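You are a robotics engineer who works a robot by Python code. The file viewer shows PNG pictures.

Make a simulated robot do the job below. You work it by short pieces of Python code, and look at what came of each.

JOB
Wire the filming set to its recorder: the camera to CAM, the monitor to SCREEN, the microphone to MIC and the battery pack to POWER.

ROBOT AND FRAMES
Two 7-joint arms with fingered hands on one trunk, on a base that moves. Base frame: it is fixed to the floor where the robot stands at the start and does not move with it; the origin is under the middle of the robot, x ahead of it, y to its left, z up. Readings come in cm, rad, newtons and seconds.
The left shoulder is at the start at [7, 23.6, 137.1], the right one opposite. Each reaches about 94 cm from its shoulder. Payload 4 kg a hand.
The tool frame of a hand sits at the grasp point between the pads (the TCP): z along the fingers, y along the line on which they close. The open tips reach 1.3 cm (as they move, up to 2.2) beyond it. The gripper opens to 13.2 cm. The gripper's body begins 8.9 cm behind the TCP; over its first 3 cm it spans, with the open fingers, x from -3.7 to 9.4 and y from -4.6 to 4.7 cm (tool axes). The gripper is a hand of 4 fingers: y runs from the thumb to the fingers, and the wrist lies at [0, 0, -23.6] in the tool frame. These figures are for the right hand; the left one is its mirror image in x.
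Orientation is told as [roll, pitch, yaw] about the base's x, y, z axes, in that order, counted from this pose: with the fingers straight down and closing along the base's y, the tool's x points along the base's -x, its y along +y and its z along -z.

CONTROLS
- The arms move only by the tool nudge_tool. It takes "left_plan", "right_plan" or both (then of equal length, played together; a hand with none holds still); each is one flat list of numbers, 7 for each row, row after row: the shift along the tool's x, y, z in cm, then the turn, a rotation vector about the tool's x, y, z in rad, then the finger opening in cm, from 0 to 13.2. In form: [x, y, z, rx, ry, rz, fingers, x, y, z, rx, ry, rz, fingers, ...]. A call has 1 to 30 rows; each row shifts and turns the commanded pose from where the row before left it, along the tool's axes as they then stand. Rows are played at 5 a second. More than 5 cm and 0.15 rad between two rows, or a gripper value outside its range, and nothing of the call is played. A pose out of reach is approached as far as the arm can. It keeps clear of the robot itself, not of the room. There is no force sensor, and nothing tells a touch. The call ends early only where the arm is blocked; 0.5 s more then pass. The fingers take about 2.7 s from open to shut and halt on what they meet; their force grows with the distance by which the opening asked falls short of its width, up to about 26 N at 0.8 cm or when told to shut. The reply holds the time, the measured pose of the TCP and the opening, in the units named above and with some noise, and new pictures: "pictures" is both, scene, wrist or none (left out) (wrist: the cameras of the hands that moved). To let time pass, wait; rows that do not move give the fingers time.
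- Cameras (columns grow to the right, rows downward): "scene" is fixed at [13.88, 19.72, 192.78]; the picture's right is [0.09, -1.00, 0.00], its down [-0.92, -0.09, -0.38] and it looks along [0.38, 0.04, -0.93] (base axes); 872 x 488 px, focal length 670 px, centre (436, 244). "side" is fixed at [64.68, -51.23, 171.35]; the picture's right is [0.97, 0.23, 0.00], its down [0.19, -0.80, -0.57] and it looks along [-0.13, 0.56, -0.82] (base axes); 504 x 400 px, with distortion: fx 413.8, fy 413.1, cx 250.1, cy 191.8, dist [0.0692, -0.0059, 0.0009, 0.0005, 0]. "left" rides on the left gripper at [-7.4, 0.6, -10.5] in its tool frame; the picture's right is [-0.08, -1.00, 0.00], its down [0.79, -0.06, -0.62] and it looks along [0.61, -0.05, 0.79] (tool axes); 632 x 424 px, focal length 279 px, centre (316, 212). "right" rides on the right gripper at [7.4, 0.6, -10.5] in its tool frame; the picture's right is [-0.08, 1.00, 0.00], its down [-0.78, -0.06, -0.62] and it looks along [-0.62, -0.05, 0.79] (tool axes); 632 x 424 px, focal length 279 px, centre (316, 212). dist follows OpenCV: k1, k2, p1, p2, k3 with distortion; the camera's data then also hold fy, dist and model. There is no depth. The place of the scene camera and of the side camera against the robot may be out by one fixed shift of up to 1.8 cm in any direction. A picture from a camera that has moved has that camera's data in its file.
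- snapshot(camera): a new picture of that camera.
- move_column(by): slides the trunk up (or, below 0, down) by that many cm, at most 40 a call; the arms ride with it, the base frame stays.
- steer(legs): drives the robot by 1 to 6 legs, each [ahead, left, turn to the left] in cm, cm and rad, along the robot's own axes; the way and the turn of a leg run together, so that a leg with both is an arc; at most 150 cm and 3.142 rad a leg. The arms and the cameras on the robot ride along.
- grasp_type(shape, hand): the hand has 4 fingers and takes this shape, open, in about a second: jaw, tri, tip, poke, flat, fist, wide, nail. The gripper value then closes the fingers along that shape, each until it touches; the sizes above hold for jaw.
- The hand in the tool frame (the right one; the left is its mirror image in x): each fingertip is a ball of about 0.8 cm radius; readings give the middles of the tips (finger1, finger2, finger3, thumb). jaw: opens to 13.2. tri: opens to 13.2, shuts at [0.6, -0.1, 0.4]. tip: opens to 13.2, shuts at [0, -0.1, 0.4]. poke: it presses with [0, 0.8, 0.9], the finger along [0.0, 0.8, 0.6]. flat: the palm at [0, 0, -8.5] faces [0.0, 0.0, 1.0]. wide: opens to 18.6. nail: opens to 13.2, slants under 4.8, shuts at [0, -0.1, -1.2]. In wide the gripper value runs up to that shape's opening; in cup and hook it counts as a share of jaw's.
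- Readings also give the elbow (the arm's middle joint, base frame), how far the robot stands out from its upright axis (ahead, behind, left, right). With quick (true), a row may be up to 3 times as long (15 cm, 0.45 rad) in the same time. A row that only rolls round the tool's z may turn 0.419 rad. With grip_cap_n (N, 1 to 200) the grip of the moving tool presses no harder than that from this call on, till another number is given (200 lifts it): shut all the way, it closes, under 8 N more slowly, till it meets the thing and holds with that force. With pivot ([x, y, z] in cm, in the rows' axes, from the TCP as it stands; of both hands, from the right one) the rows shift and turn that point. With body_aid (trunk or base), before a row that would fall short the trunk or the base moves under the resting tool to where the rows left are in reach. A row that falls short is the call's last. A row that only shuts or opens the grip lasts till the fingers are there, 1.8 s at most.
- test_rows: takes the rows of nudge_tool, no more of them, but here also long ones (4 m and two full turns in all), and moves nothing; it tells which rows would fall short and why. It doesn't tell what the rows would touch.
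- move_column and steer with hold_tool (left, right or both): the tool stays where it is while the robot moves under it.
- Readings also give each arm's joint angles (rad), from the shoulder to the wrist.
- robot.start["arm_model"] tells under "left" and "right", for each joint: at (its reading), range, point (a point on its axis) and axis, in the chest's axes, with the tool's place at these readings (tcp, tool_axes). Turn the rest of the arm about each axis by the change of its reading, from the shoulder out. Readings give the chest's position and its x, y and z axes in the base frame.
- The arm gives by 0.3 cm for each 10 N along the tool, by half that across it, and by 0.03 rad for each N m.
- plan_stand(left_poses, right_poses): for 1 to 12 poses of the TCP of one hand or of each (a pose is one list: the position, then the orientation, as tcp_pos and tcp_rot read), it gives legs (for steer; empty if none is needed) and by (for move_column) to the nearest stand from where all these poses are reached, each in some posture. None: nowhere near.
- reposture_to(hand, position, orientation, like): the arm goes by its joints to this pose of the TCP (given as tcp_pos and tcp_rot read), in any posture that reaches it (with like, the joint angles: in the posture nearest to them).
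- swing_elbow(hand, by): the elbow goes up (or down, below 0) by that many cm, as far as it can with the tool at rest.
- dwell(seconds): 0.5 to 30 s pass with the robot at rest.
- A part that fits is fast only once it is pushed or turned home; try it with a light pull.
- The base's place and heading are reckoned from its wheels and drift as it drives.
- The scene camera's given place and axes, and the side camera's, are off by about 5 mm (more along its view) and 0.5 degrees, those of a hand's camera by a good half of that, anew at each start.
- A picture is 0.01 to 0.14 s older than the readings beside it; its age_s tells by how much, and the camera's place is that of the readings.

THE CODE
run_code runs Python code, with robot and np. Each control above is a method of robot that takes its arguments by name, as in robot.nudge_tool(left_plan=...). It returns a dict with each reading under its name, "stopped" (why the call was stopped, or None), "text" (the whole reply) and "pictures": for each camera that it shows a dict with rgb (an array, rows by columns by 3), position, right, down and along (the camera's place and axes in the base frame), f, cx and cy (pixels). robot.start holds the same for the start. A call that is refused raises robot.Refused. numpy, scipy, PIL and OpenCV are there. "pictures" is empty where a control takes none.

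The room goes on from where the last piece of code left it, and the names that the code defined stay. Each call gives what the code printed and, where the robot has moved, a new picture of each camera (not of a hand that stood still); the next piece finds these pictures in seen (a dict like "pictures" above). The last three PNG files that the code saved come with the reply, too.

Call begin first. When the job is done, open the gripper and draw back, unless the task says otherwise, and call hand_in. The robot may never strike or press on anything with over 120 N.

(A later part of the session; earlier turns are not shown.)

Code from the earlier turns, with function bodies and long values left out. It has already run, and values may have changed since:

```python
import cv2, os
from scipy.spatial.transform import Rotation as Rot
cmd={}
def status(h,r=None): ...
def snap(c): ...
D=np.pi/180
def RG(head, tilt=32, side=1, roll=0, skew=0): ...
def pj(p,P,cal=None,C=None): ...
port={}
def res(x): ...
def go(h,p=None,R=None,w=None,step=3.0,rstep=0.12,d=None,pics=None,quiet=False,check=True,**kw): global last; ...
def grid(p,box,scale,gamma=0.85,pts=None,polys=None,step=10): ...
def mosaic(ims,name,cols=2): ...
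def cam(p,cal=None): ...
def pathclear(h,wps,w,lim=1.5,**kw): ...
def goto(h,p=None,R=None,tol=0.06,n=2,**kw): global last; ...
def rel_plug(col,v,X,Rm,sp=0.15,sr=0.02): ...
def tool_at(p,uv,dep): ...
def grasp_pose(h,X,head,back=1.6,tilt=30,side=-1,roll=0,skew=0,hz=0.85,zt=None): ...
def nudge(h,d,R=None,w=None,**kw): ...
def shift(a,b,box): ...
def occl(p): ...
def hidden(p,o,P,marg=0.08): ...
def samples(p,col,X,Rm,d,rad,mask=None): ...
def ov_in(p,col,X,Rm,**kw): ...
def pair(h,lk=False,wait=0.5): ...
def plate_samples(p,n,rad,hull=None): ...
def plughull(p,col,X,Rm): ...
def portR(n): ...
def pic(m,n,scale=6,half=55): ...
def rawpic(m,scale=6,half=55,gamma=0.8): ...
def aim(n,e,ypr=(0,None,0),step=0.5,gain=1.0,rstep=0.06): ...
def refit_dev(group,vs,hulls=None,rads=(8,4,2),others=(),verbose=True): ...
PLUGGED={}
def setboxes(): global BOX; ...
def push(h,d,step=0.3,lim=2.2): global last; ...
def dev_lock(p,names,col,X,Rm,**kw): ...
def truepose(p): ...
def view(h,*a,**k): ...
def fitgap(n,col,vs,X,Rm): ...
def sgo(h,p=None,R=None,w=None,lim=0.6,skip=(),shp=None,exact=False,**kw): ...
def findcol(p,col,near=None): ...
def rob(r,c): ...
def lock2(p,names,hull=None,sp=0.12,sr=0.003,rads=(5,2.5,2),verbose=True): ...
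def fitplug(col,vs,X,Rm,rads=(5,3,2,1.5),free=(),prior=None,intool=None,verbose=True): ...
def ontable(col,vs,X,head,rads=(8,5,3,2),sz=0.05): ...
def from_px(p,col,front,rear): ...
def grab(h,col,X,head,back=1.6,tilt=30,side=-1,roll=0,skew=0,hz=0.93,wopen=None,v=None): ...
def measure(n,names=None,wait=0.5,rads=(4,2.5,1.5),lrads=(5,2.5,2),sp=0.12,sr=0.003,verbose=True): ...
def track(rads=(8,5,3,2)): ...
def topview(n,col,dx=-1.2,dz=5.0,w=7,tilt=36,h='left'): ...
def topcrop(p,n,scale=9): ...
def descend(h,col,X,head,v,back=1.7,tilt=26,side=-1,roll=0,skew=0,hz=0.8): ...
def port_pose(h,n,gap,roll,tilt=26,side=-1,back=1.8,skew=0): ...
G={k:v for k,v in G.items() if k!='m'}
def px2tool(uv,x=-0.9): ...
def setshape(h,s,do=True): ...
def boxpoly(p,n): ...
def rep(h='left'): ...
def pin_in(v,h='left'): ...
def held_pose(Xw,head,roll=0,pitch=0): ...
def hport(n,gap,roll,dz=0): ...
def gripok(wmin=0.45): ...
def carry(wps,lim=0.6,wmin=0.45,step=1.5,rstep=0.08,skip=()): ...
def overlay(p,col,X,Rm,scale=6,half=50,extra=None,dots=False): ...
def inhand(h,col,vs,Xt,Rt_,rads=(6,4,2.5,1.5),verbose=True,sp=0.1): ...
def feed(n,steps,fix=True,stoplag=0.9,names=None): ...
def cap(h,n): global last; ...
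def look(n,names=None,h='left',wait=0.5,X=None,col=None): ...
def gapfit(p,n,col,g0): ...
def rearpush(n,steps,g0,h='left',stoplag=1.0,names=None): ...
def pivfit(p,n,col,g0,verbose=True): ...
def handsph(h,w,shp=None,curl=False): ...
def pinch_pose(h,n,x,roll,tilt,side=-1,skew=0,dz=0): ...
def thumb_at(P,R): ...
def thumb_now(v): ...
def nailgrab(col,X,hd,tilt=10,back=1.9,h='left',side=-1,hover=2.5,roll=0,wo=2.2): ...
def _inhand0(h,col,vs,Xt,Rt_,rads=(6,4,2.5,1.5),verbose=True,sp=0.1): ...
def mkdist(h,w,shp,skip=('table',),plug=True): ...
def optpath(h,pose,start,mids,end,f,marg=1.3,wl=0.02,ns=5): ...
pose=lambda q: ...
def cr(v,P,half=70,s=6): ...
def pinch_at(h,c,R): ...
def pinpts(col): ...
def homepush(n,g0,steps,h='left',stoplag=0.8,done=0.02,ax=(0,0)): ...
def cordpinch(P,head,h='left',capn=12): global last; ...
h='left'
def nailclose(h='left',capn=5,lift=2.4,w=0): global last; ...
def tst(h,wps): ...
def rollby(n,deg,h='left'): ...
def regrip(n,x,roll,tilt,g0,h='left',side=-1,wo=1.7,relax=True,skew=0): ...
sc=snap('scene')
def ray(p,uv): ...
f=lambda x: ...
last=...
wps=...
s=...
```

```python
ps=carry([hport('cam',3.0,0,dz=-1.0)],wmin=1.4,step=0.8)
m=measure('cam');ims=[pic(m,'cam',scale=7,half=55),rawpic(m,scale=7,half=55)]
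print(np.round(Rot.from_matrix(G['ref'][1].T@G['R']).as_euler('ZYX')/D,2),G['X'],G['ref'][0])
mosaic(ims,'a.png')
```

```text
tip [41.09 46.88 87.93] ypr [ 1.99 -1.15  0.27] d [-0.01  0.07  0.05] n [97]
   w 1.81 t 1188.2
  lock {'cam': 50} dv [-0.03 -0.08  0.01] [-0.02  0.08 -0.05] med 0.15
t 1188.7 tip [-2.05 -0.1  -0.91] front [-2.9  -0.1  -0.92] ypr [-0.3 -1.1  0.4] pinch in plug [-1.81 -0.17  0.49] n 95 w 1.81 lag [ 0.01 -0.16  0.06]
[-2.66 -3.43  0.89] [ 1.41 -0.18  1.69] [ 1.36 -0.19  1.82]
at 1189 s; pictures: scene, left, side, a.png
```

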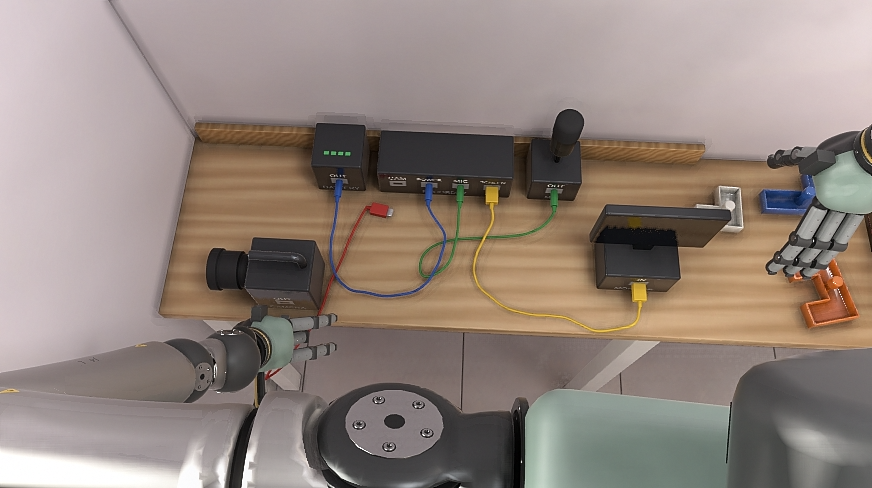

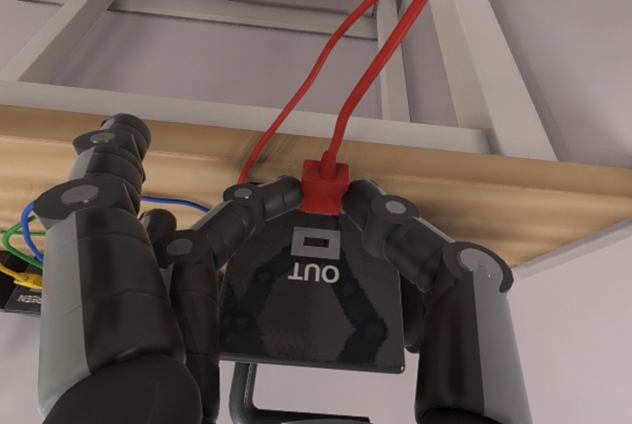

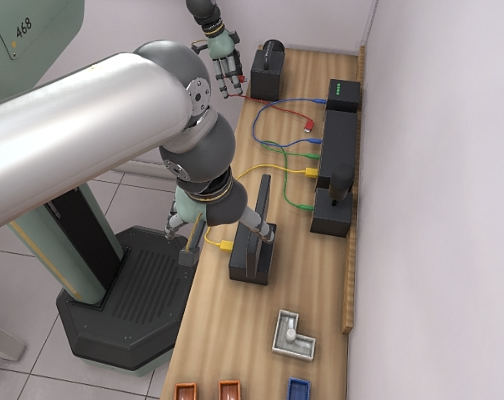

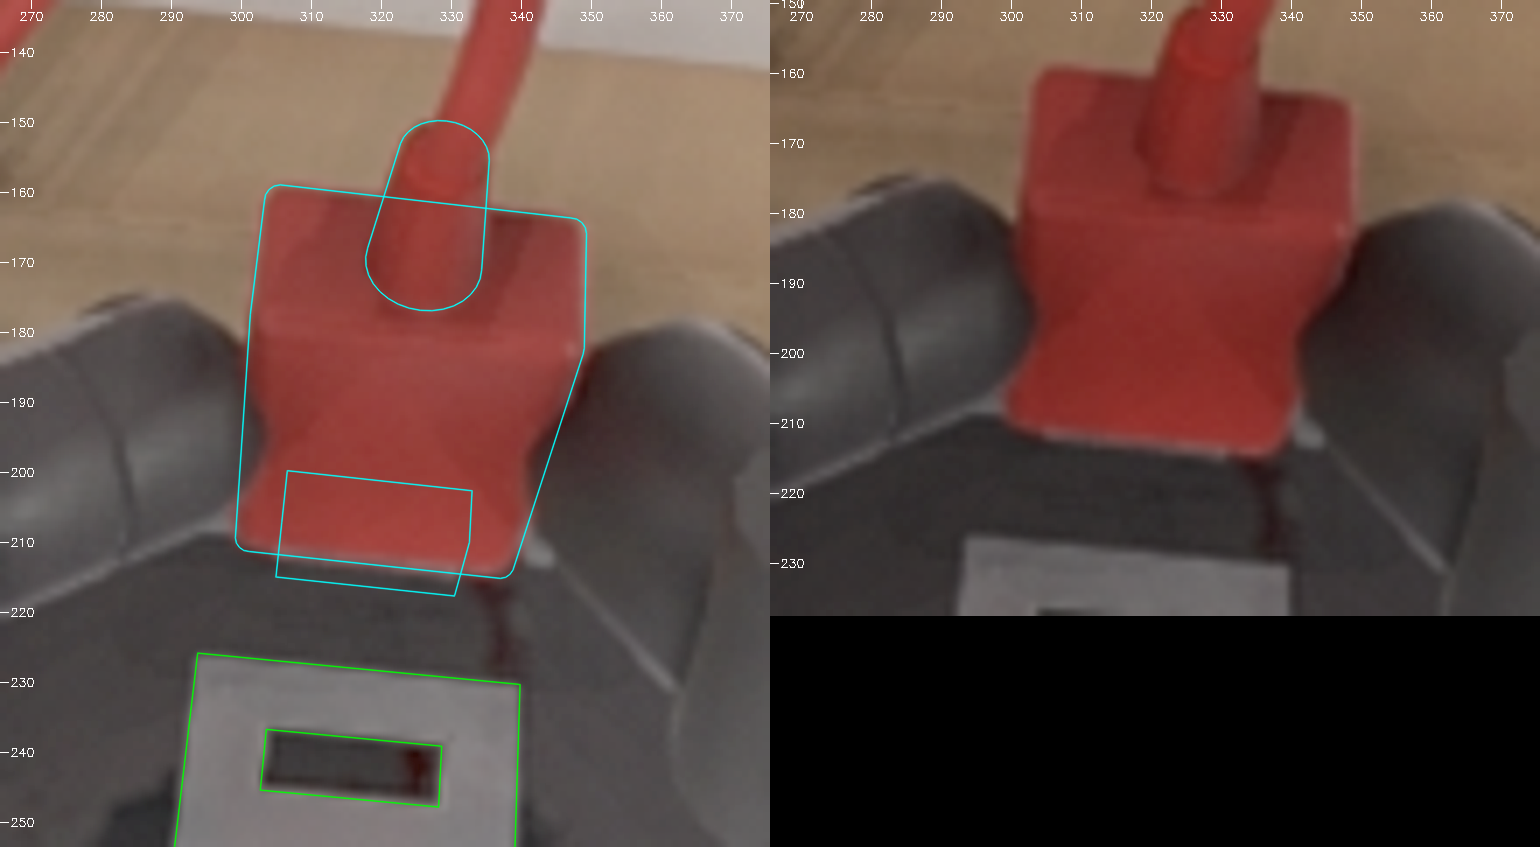

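```python
aim('cam',(-0.9,0,0.08),ypr=(0,-1.5,0));m=measure('cam')
aim('cam',(-0.35,0,0.07),ypr=(0,-1.5,0));m=measure('cam');ims=[pic(m,'cam',scale=6,half=55)]
if abs(m['e'][1])>0.05 or abs(m['e'][2]-0.06)>0.05:
    aim('cam',(-0.3,0,0.06),ypr=(0,-1.5,0));m=measure('cam');ims.append(pic(m,'cam',scale=6,half=55))
mosaic(ims,'a.png')
```

```text
lock {'cam': 30} dv [0.04 0.03 0.05] [ 0.01 -0.03  0.02] med 0.08
t 1190.2 tip [-0.99  0.03 -0.02] front [-1.84  0.03 -0.01] ypr [0.3 0.7 0.1] pinch in plug [-1.72 -0.17  0.43] n 86 w 1.81 lag [ 0.02 -0.07  0.1 ]
  lock {'cam': 25} dv [0.09 0.03 0.04] [ 0.   -0.04  0.01] med 0.11
t 1191.7 tip [-0.32 -0.08  0.09] front [-1.17 -0.09  0.04] ypr [ 0.1 -3.3  0.1] pinch in plug [-1.65 -0.16  0.42] n 87 w 1.81 lag [ 0.06 -0.19  0.11]
  lock {'cam': 20} dv [ 0.    0.01 -0.01] [ 0.02  0.01 -0.  ] med 0.11
t 1192.8 tip [-0.41  0.12  0.2 ] front [-1.26  0.12  0.17] ypr [ 0.3 -2.1 -0.3] pinch in plug [-1.62 -0.17  0.36] n 92 w 1.81 lag [0.11 0.02 0.06]
at 1193 s; pictures: scene, left, side, a.png
```

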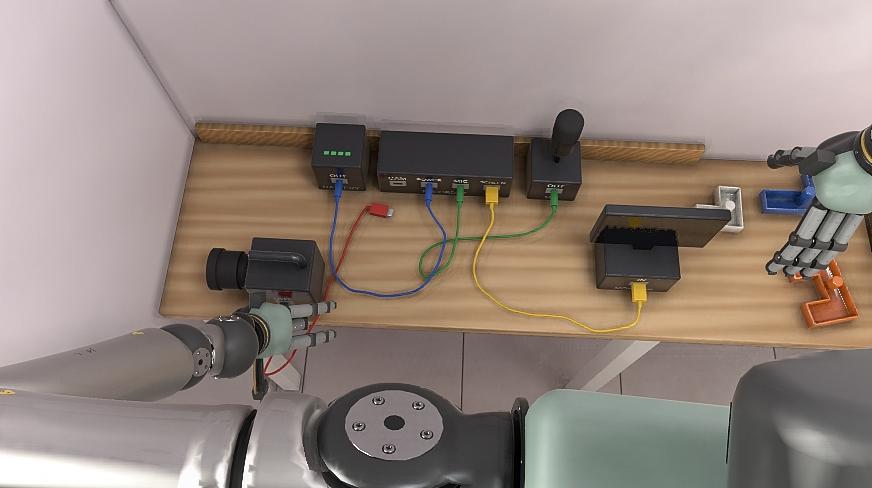

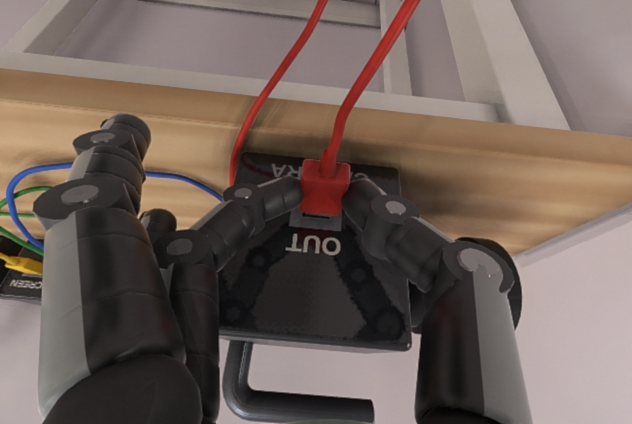

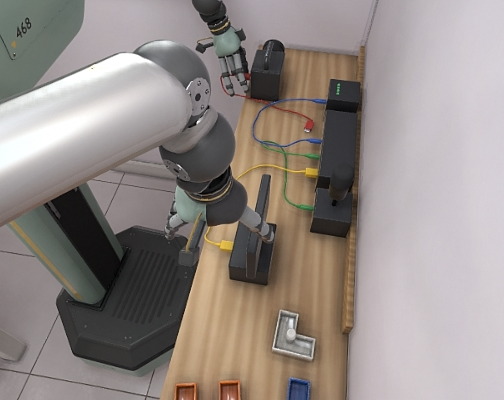

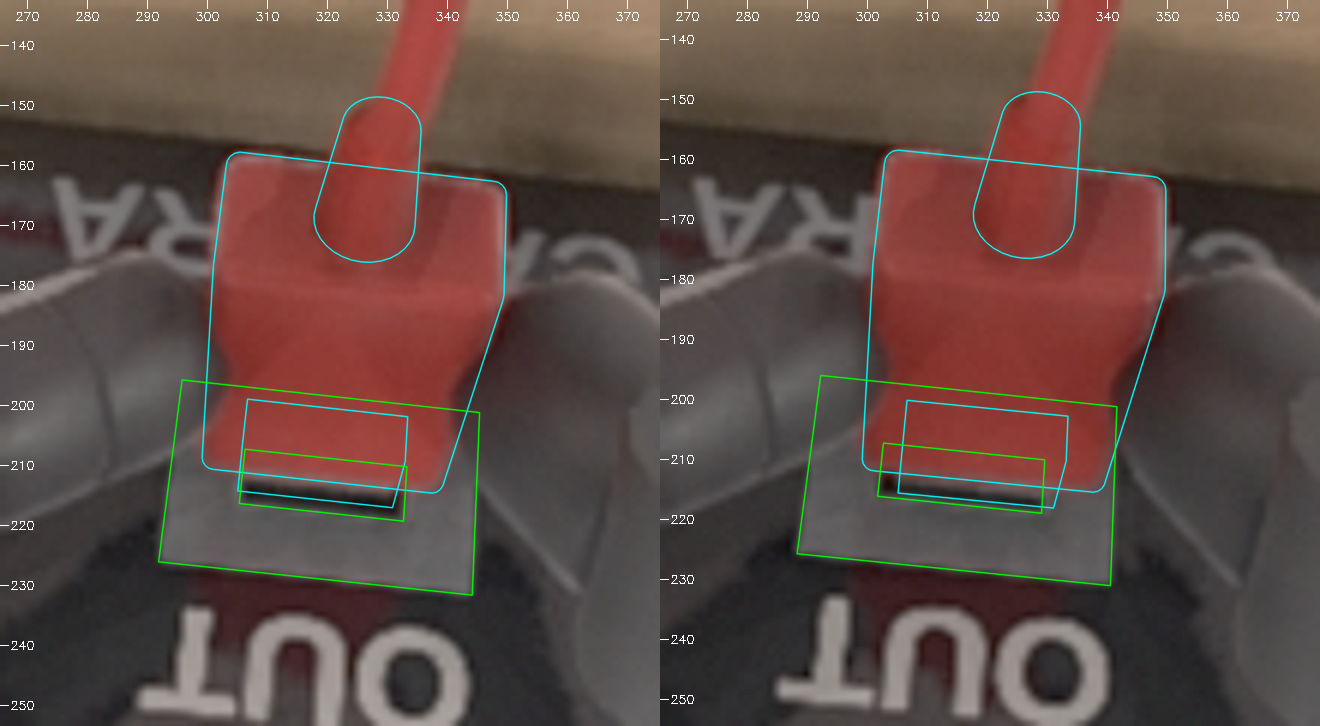

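```python
X0,R0_=G['ref'];c0=X0-R0_[:,0]*1.5
G['ref']=(c0+R0_@[0,0.06,0.03]+G['R'][:,0]*1.5,G['R'].copy());G['sig']=(0.7,0.008)
def feed(n,steps,fix=True,stoplag=0.9,names=None,z0=0):
    h=G['h'];ims=[]
    for s in steps:
        m=G['m'];c=-0.6*(m['e']-[0,0,z0])*[0,1,1] if fix and m['e'][0]<-0.03 else np.zeros(3)
        push(h,portR(n)@(np.array([s,0,0])+c));m=measure(n,verbose=False)
        print('t %.1f tip'%m['time'],m['e'],'front',m['front'],'ypr',np.round(m['ypr'],1),'pinch',m['pinch'],'w',last[h+'_width'],'lag',m['lag'],'dv',m['p'].get('dv',np.zeros(3))[:3])
        ims.append(rawpic(m,scale=5,half=60))
        if m['lag'][0]<-stoplag: break
    return ims
m=measure('cam');ims=[pic(m,'cam',scale=5,half=60)]
ims+=feed('cam',[0.0,0.2,0.2],stoplag=0.3,z0=0.06)
mosaic(ims,'a.png')
```

```text
lock {'cam': 20} dv [ 0.02  0.01 -0.01] [ 0.02 -0.   -0.  ] med 0.10
t 1193.3 tip [-0.21  0.12  0.19] front [-1.05  0.12  0.12] ypr [ 0.1 -5.   0.1] pinch in plug [-1.8  -0.17  0.51] n 88 w 1.81 lag [0.1  0.02 0.06]
t 1194.2 tip [-0.16 -0.04  0.16] front [-1.   -0.03  0.06] ypr [-0.1 -6.5 -0.4] pinch [-2.85 -0.2   0.37] w 1.81 lag [ 0.13 -0.07  0.04] dv [ 0.11 -0.03 -0.  ]
t 1195.5 tip [-0.06 -0.01  0.13] front [-0.9   0.01  0.04] ypr [-1.4 -6.7 -3.2] pinch [-2.73 -0.16  0.35] w 1.8 lag [-0.01 -0.14  0.05] dv [ 0.15 -0.03 -0.07]
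t 1196.7 tip [ 0.11 -0.    0.08] front [-0.73  0.01 -0.03] ypr [-0.8 -7.  -3.3] pinch [-2.56 -0.11  0.27] w 1.78 lag [-0.12 -0.05  0.17] dv [0.04 0.   0.12]
at 1197 s; pictures: scene, side, a.png
```

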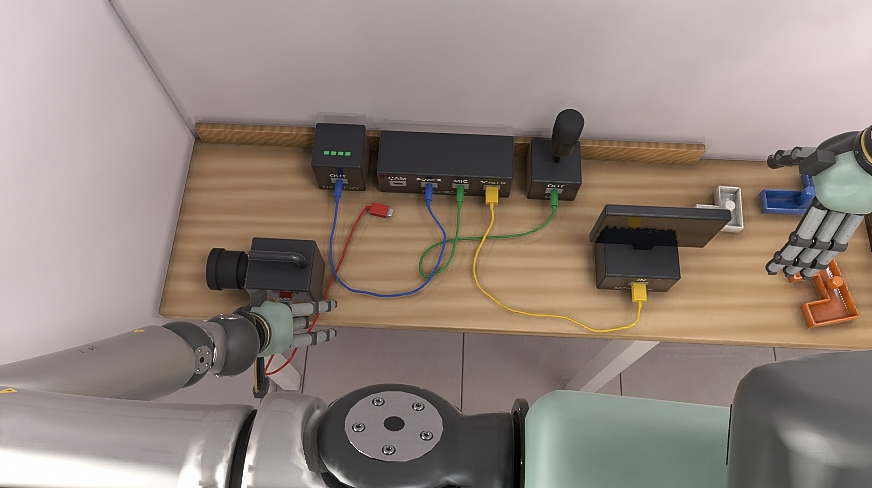

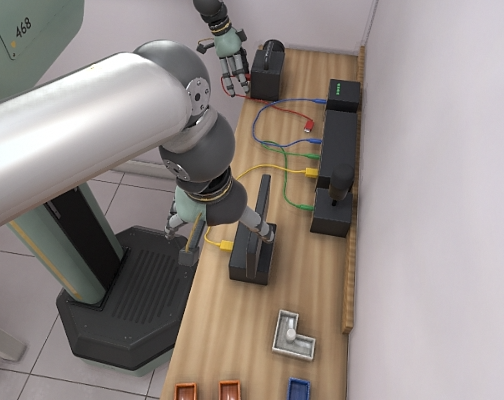

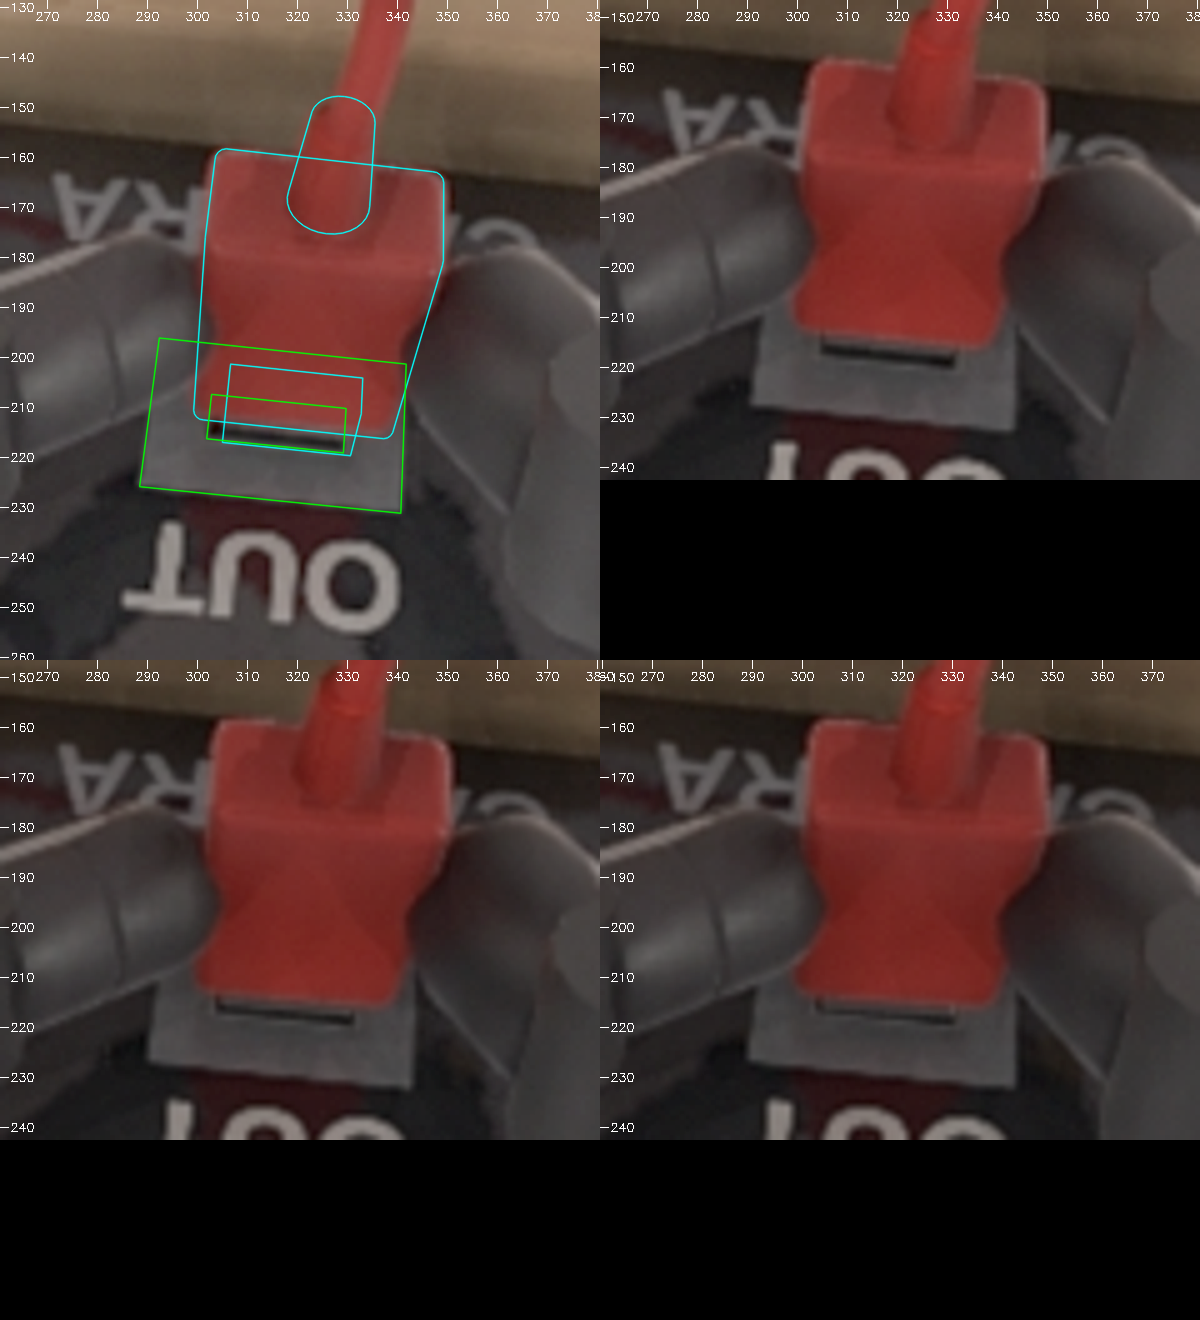

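```python
def fpush(n,ds,stoplag=0.9):
    h=G['h'];ims=[]
    for d in ds:
        push(h,portR(n)@np.array(d,float));m=measure(n,verbose=False)
        print('t %.1f tip'%m['time'],m['e'],'front',m['front'],'ypr',np.round(m['ypr'],1),'pinch',m['pinch'],'w',last[h+'_width'],'lag',m['lag'],'dv',m['p'].get('dv',np.zeros(3))[:3])
        ims.append(rawpic(m,scale=5,half=60))
        if m['lag'][0]<-stoplag: break
    return ims
ims=fpush('cam',[(0.15,0,0.1),(0.2,0,0.06),(0.2,0,0),(0.2,0,0)],stoplag=0.55)
mosaic(ims,'a.png')
```

```text
t 1197.6 tip [ 0.08 -0.02  0.13] front [-0.76 -0.01  0.05] ypr [-1.2 -5.4 -2.5] pinch [-2.57 -0.12  0.41] w 1.83 lag [-0.17 -0.08  0.01] dv [ 0.04 -0.03 -0.07]
t 1198.6 tip [ 0.14 -0.03  0.12] front [-0.71 -0.01  0.07] ypr [-1.  -3.8 -2.7] pinch [-2.5  -0.12  0.48] w 1.84 lag [-0.48  0.02  0.11] dv [ 0.04 -0.06 -0.01]
t 1199.5 tip [ 0.25 -0.02  0.1 ] front [-0.59 -0.    0.04] ypr [-0.7 -4.3 -2.2] pinch [-2.38 -0.12  0.44] w 1.84 lag [-0.41 -0.    0.11] dv [ 0.08 -0.03 -0.  ]
t 1200.3 tip [ 0.3  -0.01  0.1 ] front [-0.55 -0.    0.03] ypr [-0.7 -4.6 -2.1] pinch [-2.33 -0.11  0.42] w 1.84 lag [-0.56  0.    0.09] dv [ 0.08 -0.03 -0.  ]
at 1200 s; pictures: scene, side, a.png
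```

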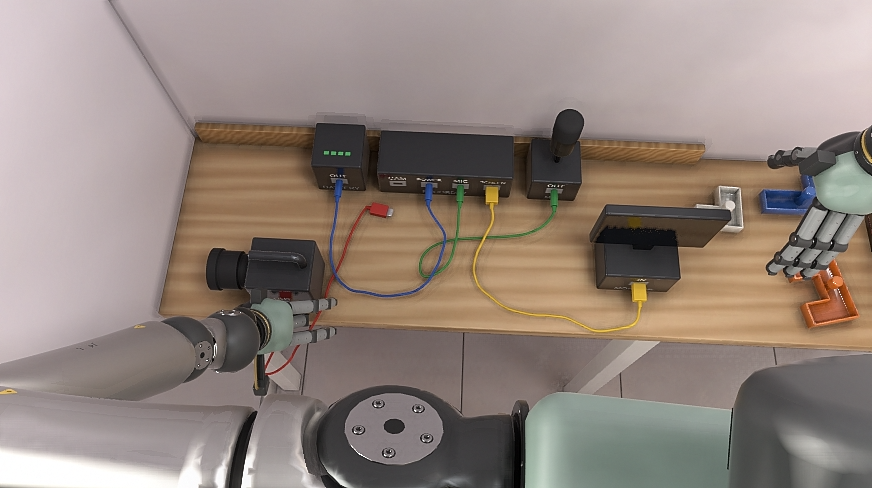

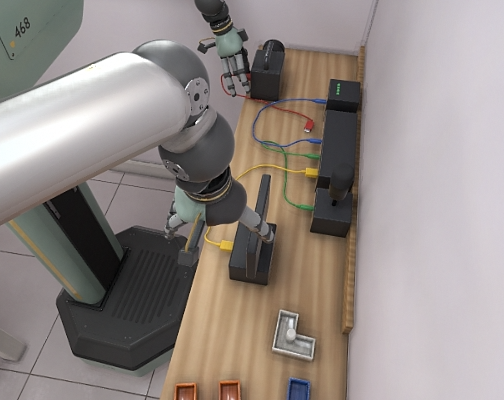

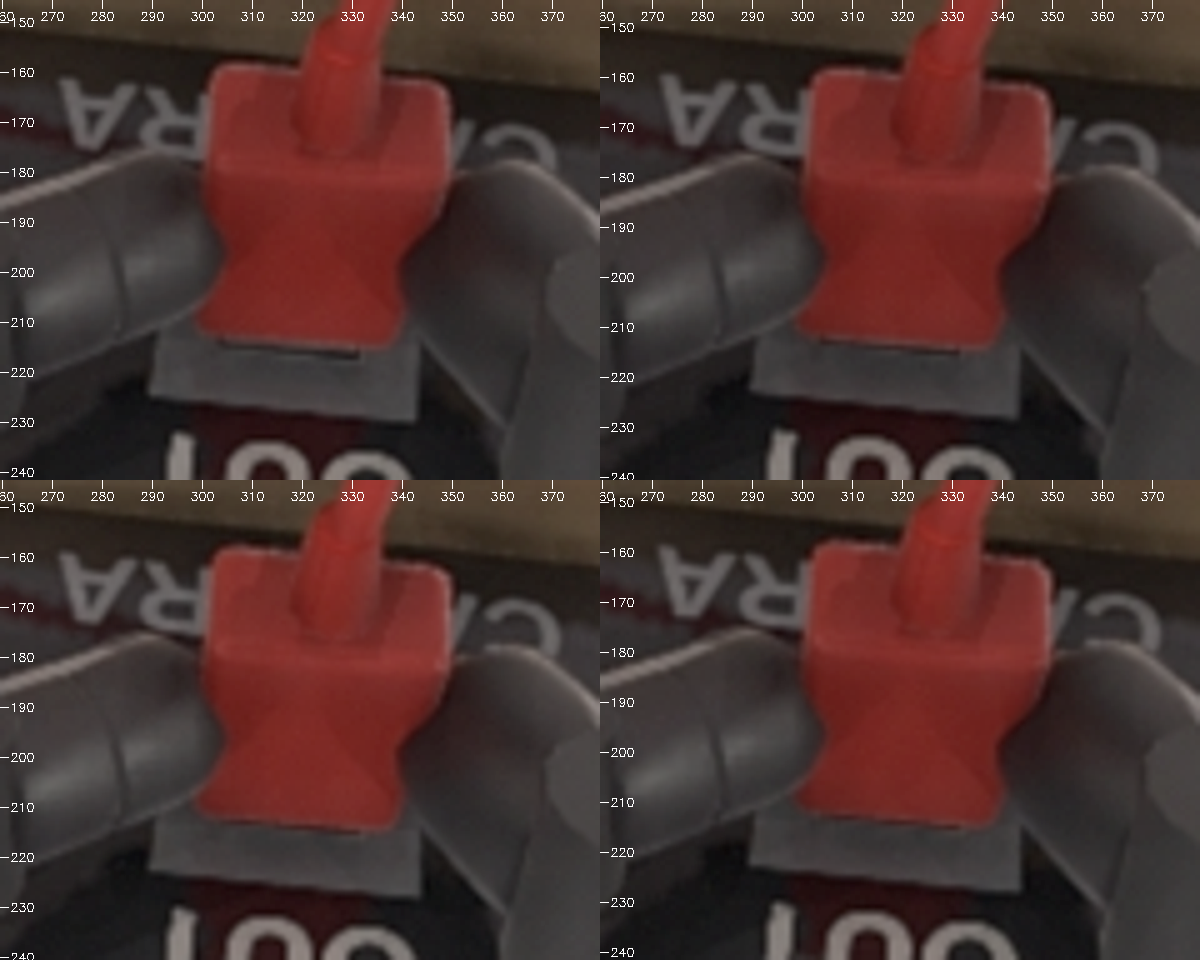

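```python
ref_sc=sc['rgb'].copy()
def shift(ref,cur,box):
    x0,y0,x1,y1=box;g=lambda a:cv2.GaussianBlur(cv2.cvtColor(a,cv2.COLOR_RGB2GRAY).astype(np.float32),(0,0),1.0)
    W=np.eye(2,3,dtype=np.float32);W[0,2]=x0;W[1,2]=y0
    cc,W=cv2.findTransformECC(g(ref)[y0:y1,x0:x1].copy(),g(cur),W,cv2.MOTION_TRANSLATION,(3,60,1e-5),None,1)
    return np.round([W[0,2]-x0,W[1,2]-y0,cc],2)
ref_side=s['rgb'].copy()
def camshift():
    a=snap('side')['rgb'];return shift(ref_side,a,(258,36,292,92)),shift(ref_side,a,(322,72,366,112))
print(camshift())
ims=[]
for k in range(3):
    ims+=fpush('cam',[(0.2,0,0)]);c=camshift();print(c)
    if abs(c[0][0]-c[1][0])>0.7 or G['m']['lag'][0]<-0.85: break
mosaic(ims,'a.png',cols=3)
```

```text
(array([-0.07, -0.03,  1.  ]), array([ 0.01, -0.01,  1.  ]))
t 1201.1 tip [ 0.38 -0.01  0.09] front [-0.47  0.01  0.02] ypr [-0.9 -5.1 -2. ] pinch [-2.25 -0.1   0.4 ] w 1.86 lag [-0.66 -0.14  0.02] dv [ 0.11 -0.04 -0.03]
(array([-0.1 , -0.02,  1.  ]), array([-0., -0.,  1.]))
t 1202.1 tip [ 0.51 -0.03  0.08] front [-0.34 -0.01  0.02] ypr [-1.4 -3.9 -2.2] pinch [-2.11 -0.08  0.44] w 1.87 lag [-0.79  0.04  0.07] dv [-0.01  0.03 -0.09]
(array([-0.08, -0.  ,  1.  ]), array([-0.01, -0.01,  1.  ]))
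t 1203.2 tip [0.89 0.07 0.15] front [0.04 0.07 0.11] ypr [ 0.2 -2.7 -3.1] pinch [-1.76 -0.08  0.55] w 1.87 lag [-0.57 -0.01  0.1 ] dv [0. 0. 0.]
(array([-0.08, -0.03,  1.  ]), array([-0.01, -0.  ,  1.  ]))
at 1203 s; pictures: scene, left, side, a.png
```

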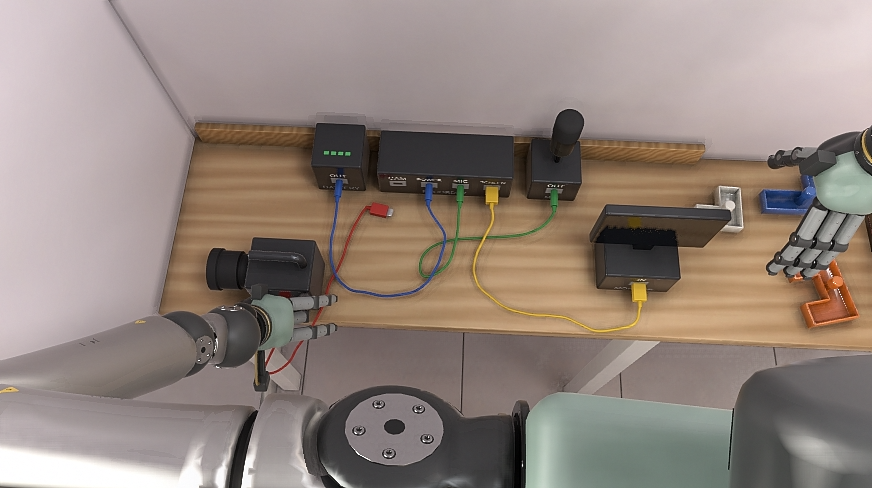

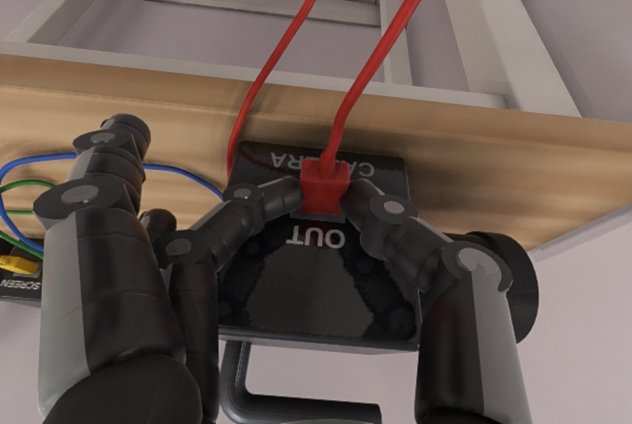

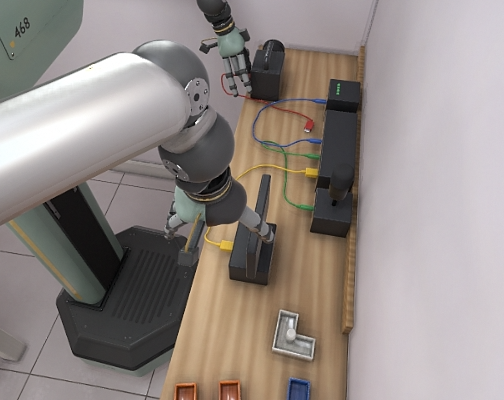

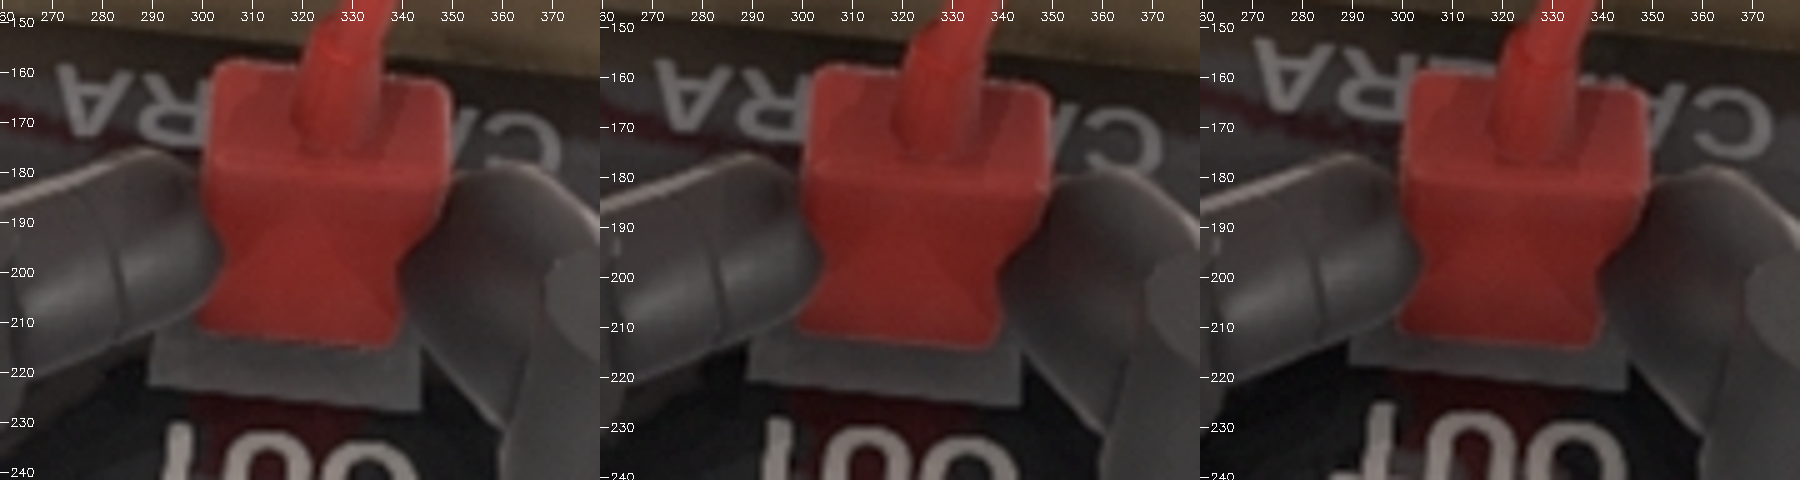

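```python
ims=fpush('cam',[(0.15,0,0),(0.15,0,0)],stoplag=0.85);print(camshift())
ims+=fpush('cam',[(-0.85,0,0),(-0.3,0,0)],stoplag=2);print(camshift())
mosaic(ims,'a.png',cols=2)
```

```text
t 1204.0 tip [0.92 0.06 0.13] front [0.07 0.06 0.1 ] ypr [-0.5 -2.  -2.9] pinch [-1.73 -0.06  0.55] w 1.86 lag [-0.7 -0.   0.1] dv [0. 0. 0.]
t 1204.9 tip [0.9  0.07 0.04] front [0.05 0.07 0.  ] ypr [-0.  -2.5 -2.9] pinch [-1.74 -0.08  0.46] w 1.87 lag [-0.97  0.03  0.03] dv [ 0.04 -0.01  0.08]
(array([-0.1 , -0.02,  1.  ]), array([-0.02,  0.  ,  1.  ]))
t 1206.2 tip [0.85 0.1  0.06] front [-0.    0.08  0.04] ypr [ 1.4 -1.9 -0.6] pinch [-1.82 -0.09  0.49] w 1.84 lag [-0.13 -0.05  0.09] dv [ 0.04 -0.06  0.04]
t 1207.5 tip [0.75 0.12 0.16] front [-0.1   0.1   0.13] ypr [ 1.2 -1.8 -0.6] pinch [-1.92 -0.07  0.59] w 1.73 lag [ 0.19  0.03 -0.02] dv [0. 0. 0.]
(array([-0.06, -0.01,  1.  ]), array([-0.01, -0.02,  1.  ]))
at 1208 s; pictures: scene, side, a.png
```

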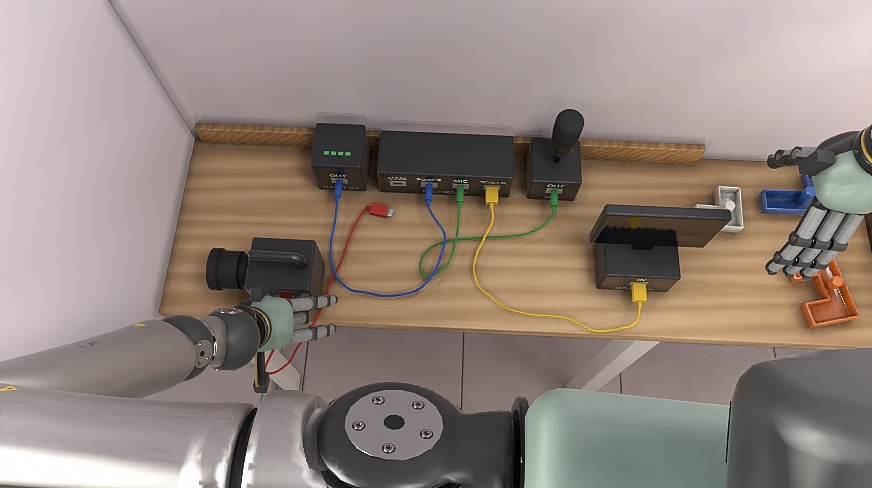

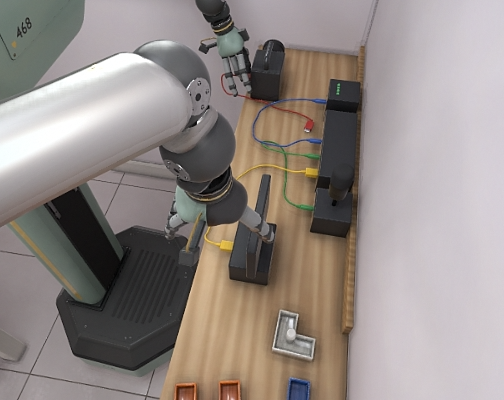

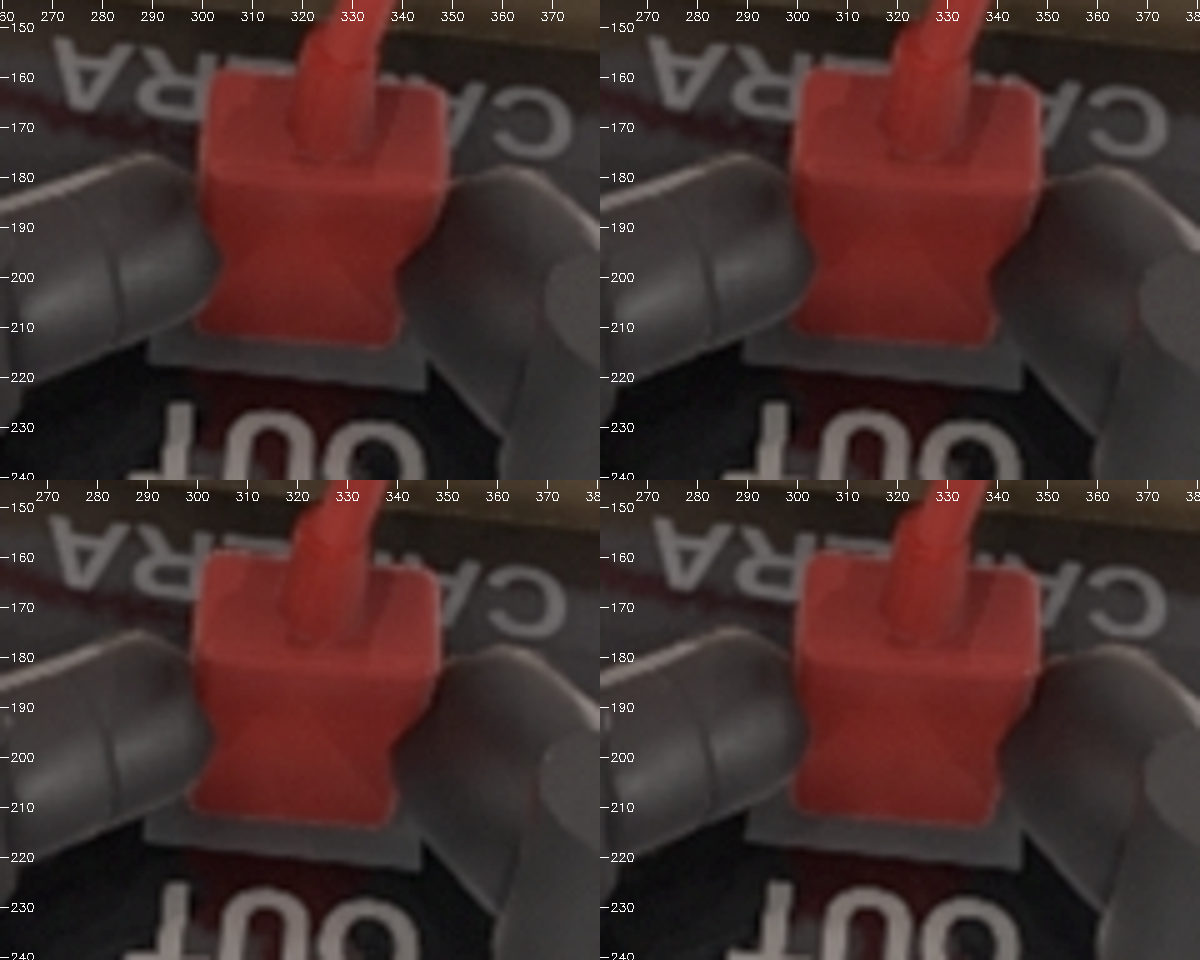

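```python
ims=fpush('cam',[(-0.2,0,0),(0.3,0,0)],stoplag=2)
go(h,w=3.4,grip_cap_n=200,quiet=True)
PLUGGED['cam']='red';setboxes()
p=look('cam');print('gap',gapfit(p,'cam','red',0));ims.append(grid(p,(260,140,380,260),5,gamma=0.6))
R=cmd[h][1];p1=cmd[h][0]+[-0.6,0,4]
print(pathclear(h,[(p1,R)],3.4,lim=1.0))
go(h,p1,R,step=1.0)
p=look('cam');print('gap',gapfit(p,'cam','red',0));c=pj(p,port['cam'])[0];ims.append(grid(p,(c[0]-60,c[1]-70,c[0]+60,c[1]+50),5,gamma=0.6))
mosaic(ims,'a.png',cols=2)
```

```text
t 1208.7 tip [0.74 0.08 0.17] front [-0.11  0.07  0.13] ypr [ 0.6 -2.5 -1.6] pinch [-1.96 -0.09  0.55] w 1.72 lag [ 0.21 -0.02  0.11] dv [0. 0. 0.]
t 1209.9 tip [0.75 0.1  0.16] front [-0.1   0.08  0.12] ypr [ 1.2 -2.3 -0.5] pinch [-1.92 -0.09  0.56] w 1.72 lag [-0.06 -0.01  0.13] dv [0. 0. 0.]
gap 0.06337529241035696
[(0.49, 'pcam', 'th'), (0.77, 'pcam', 'f2')]
left t 1213.7 pos [40.35 46.75 93.94] rot [0.045, 0.428, -3.08] w 3.37 err [-0.08 -0.11  0.18] rerr [ 0.1 -0.1  0.1] elb [11.57, 57.73, 144.14] q [0.944, 1.773, -1.915, 2.149, -0.19, -0.377, 0.07]  
gap 0.0856837922002078
at 1214 s; pictures: scene, left, side, a.png
```

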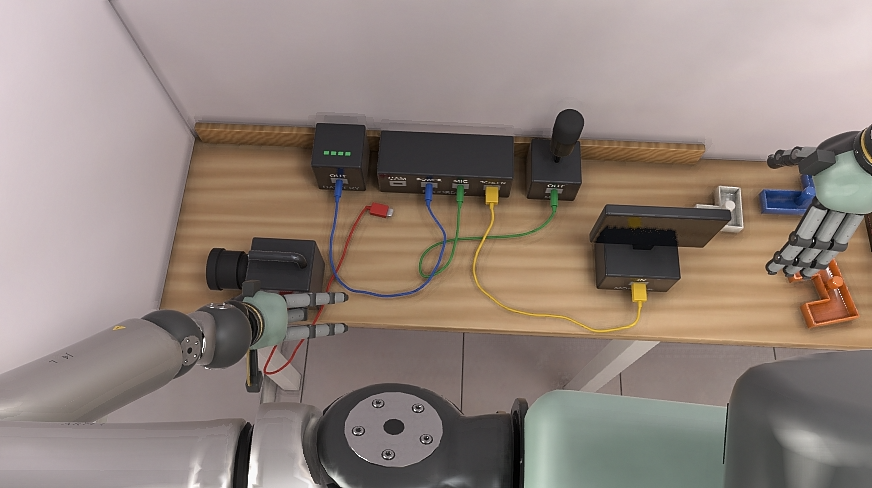

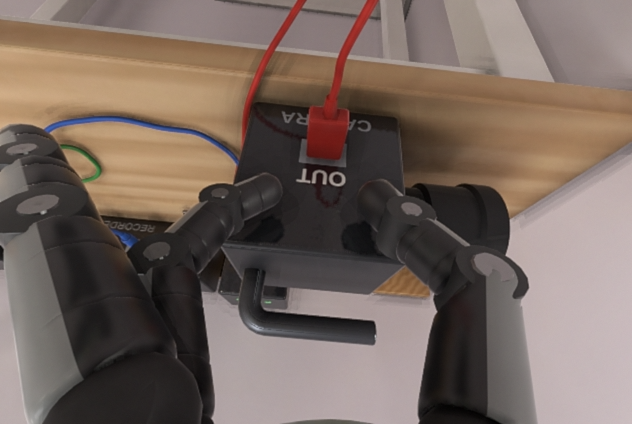

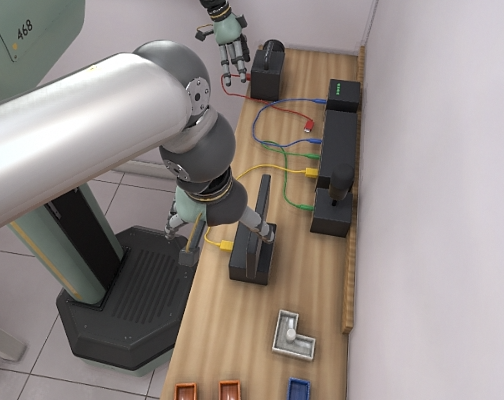

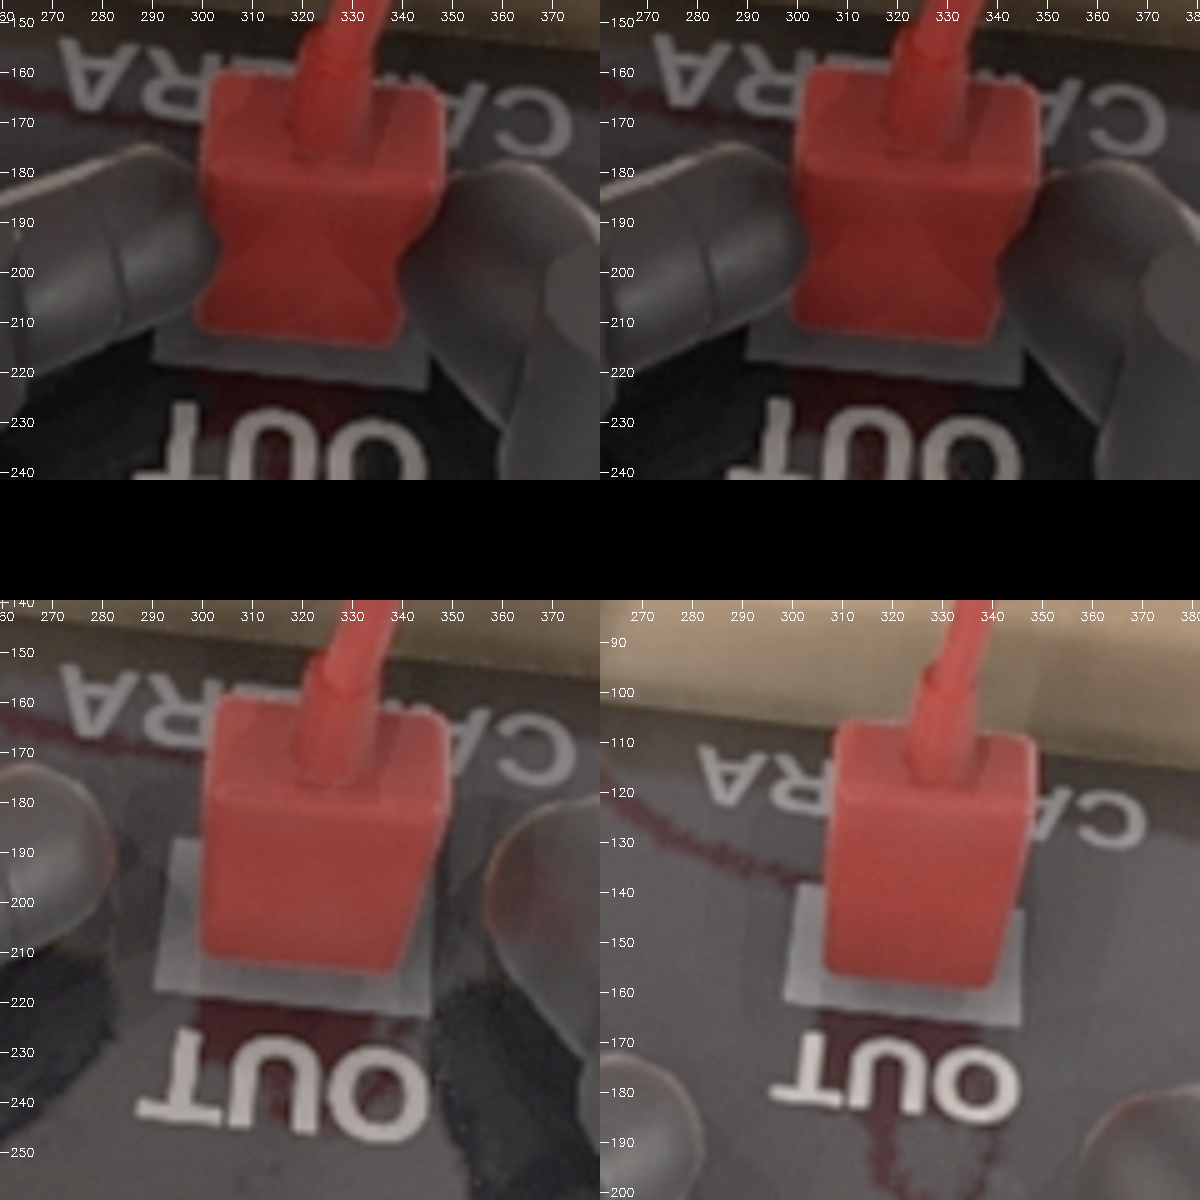

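```python
wps=[((39.8,46.8,99),RG(2,18,-1)),((42,47,103),RG(2,8,-1)),((48.3,47,102.5),RG(2,0,-1))]
print(pathclear(h,wps,3.4,lim=2.0))
if tst(h,wps):
    for wp in wps: go(h,*wp,step=1.5)
    p=look('cam');c=pj(p,port['cam'])[0];print(cam(p)[0])
    mosaic([grid(p,(c[0]-40,c[1]-60,c[0]+40,c[1]+20),10,gamma=0.7)],'a.png',cols=1)
```

```text
[(1.64, 'cam', 'th'), (1.68, 'cam', 'f2')]
3 every row is in reach
left t 1215.5 pos [39.7  46.7  99.18] rot [0.0, 0.316, -3.105] w 3.37 err [-0.1  -0.1   0.18] rerr [ 0.  -0.1  0.1] elb [10.09, 57.4, 146.34] q [0.993, 1.843, -1.716, 2.25, -0.579, -0.384, 0.229]  
left t 1216.7 pos [ 41.97  46.9  103.11] rot [0.005, 0.145, -3.108] w 3.37 err [-0.03 -0.1   0.11] rerr [-0.3 -0.3 -0.1] elb [13.58, 57.99, 145.06] q [1.075, 1.735, -1.47, 2.183, -1.068, -0.215, 0.442]  
left t 1218.3 pos [ 48.19  46.92 102.78] rot [0.001, 0.005, -3.11] w 3.37 err [-0.11 -0.08  0.28] rerr [-0.  -0.3 -0.2] elb [22.42, 57.53, 140.49] q [1.124, 1.445, -1.372, 1.895, -1.349, -0.131, 0.468]  
[ 40.92  45.97 112.72]
at 1219 s; pictures: scene, left, side, a.png
```

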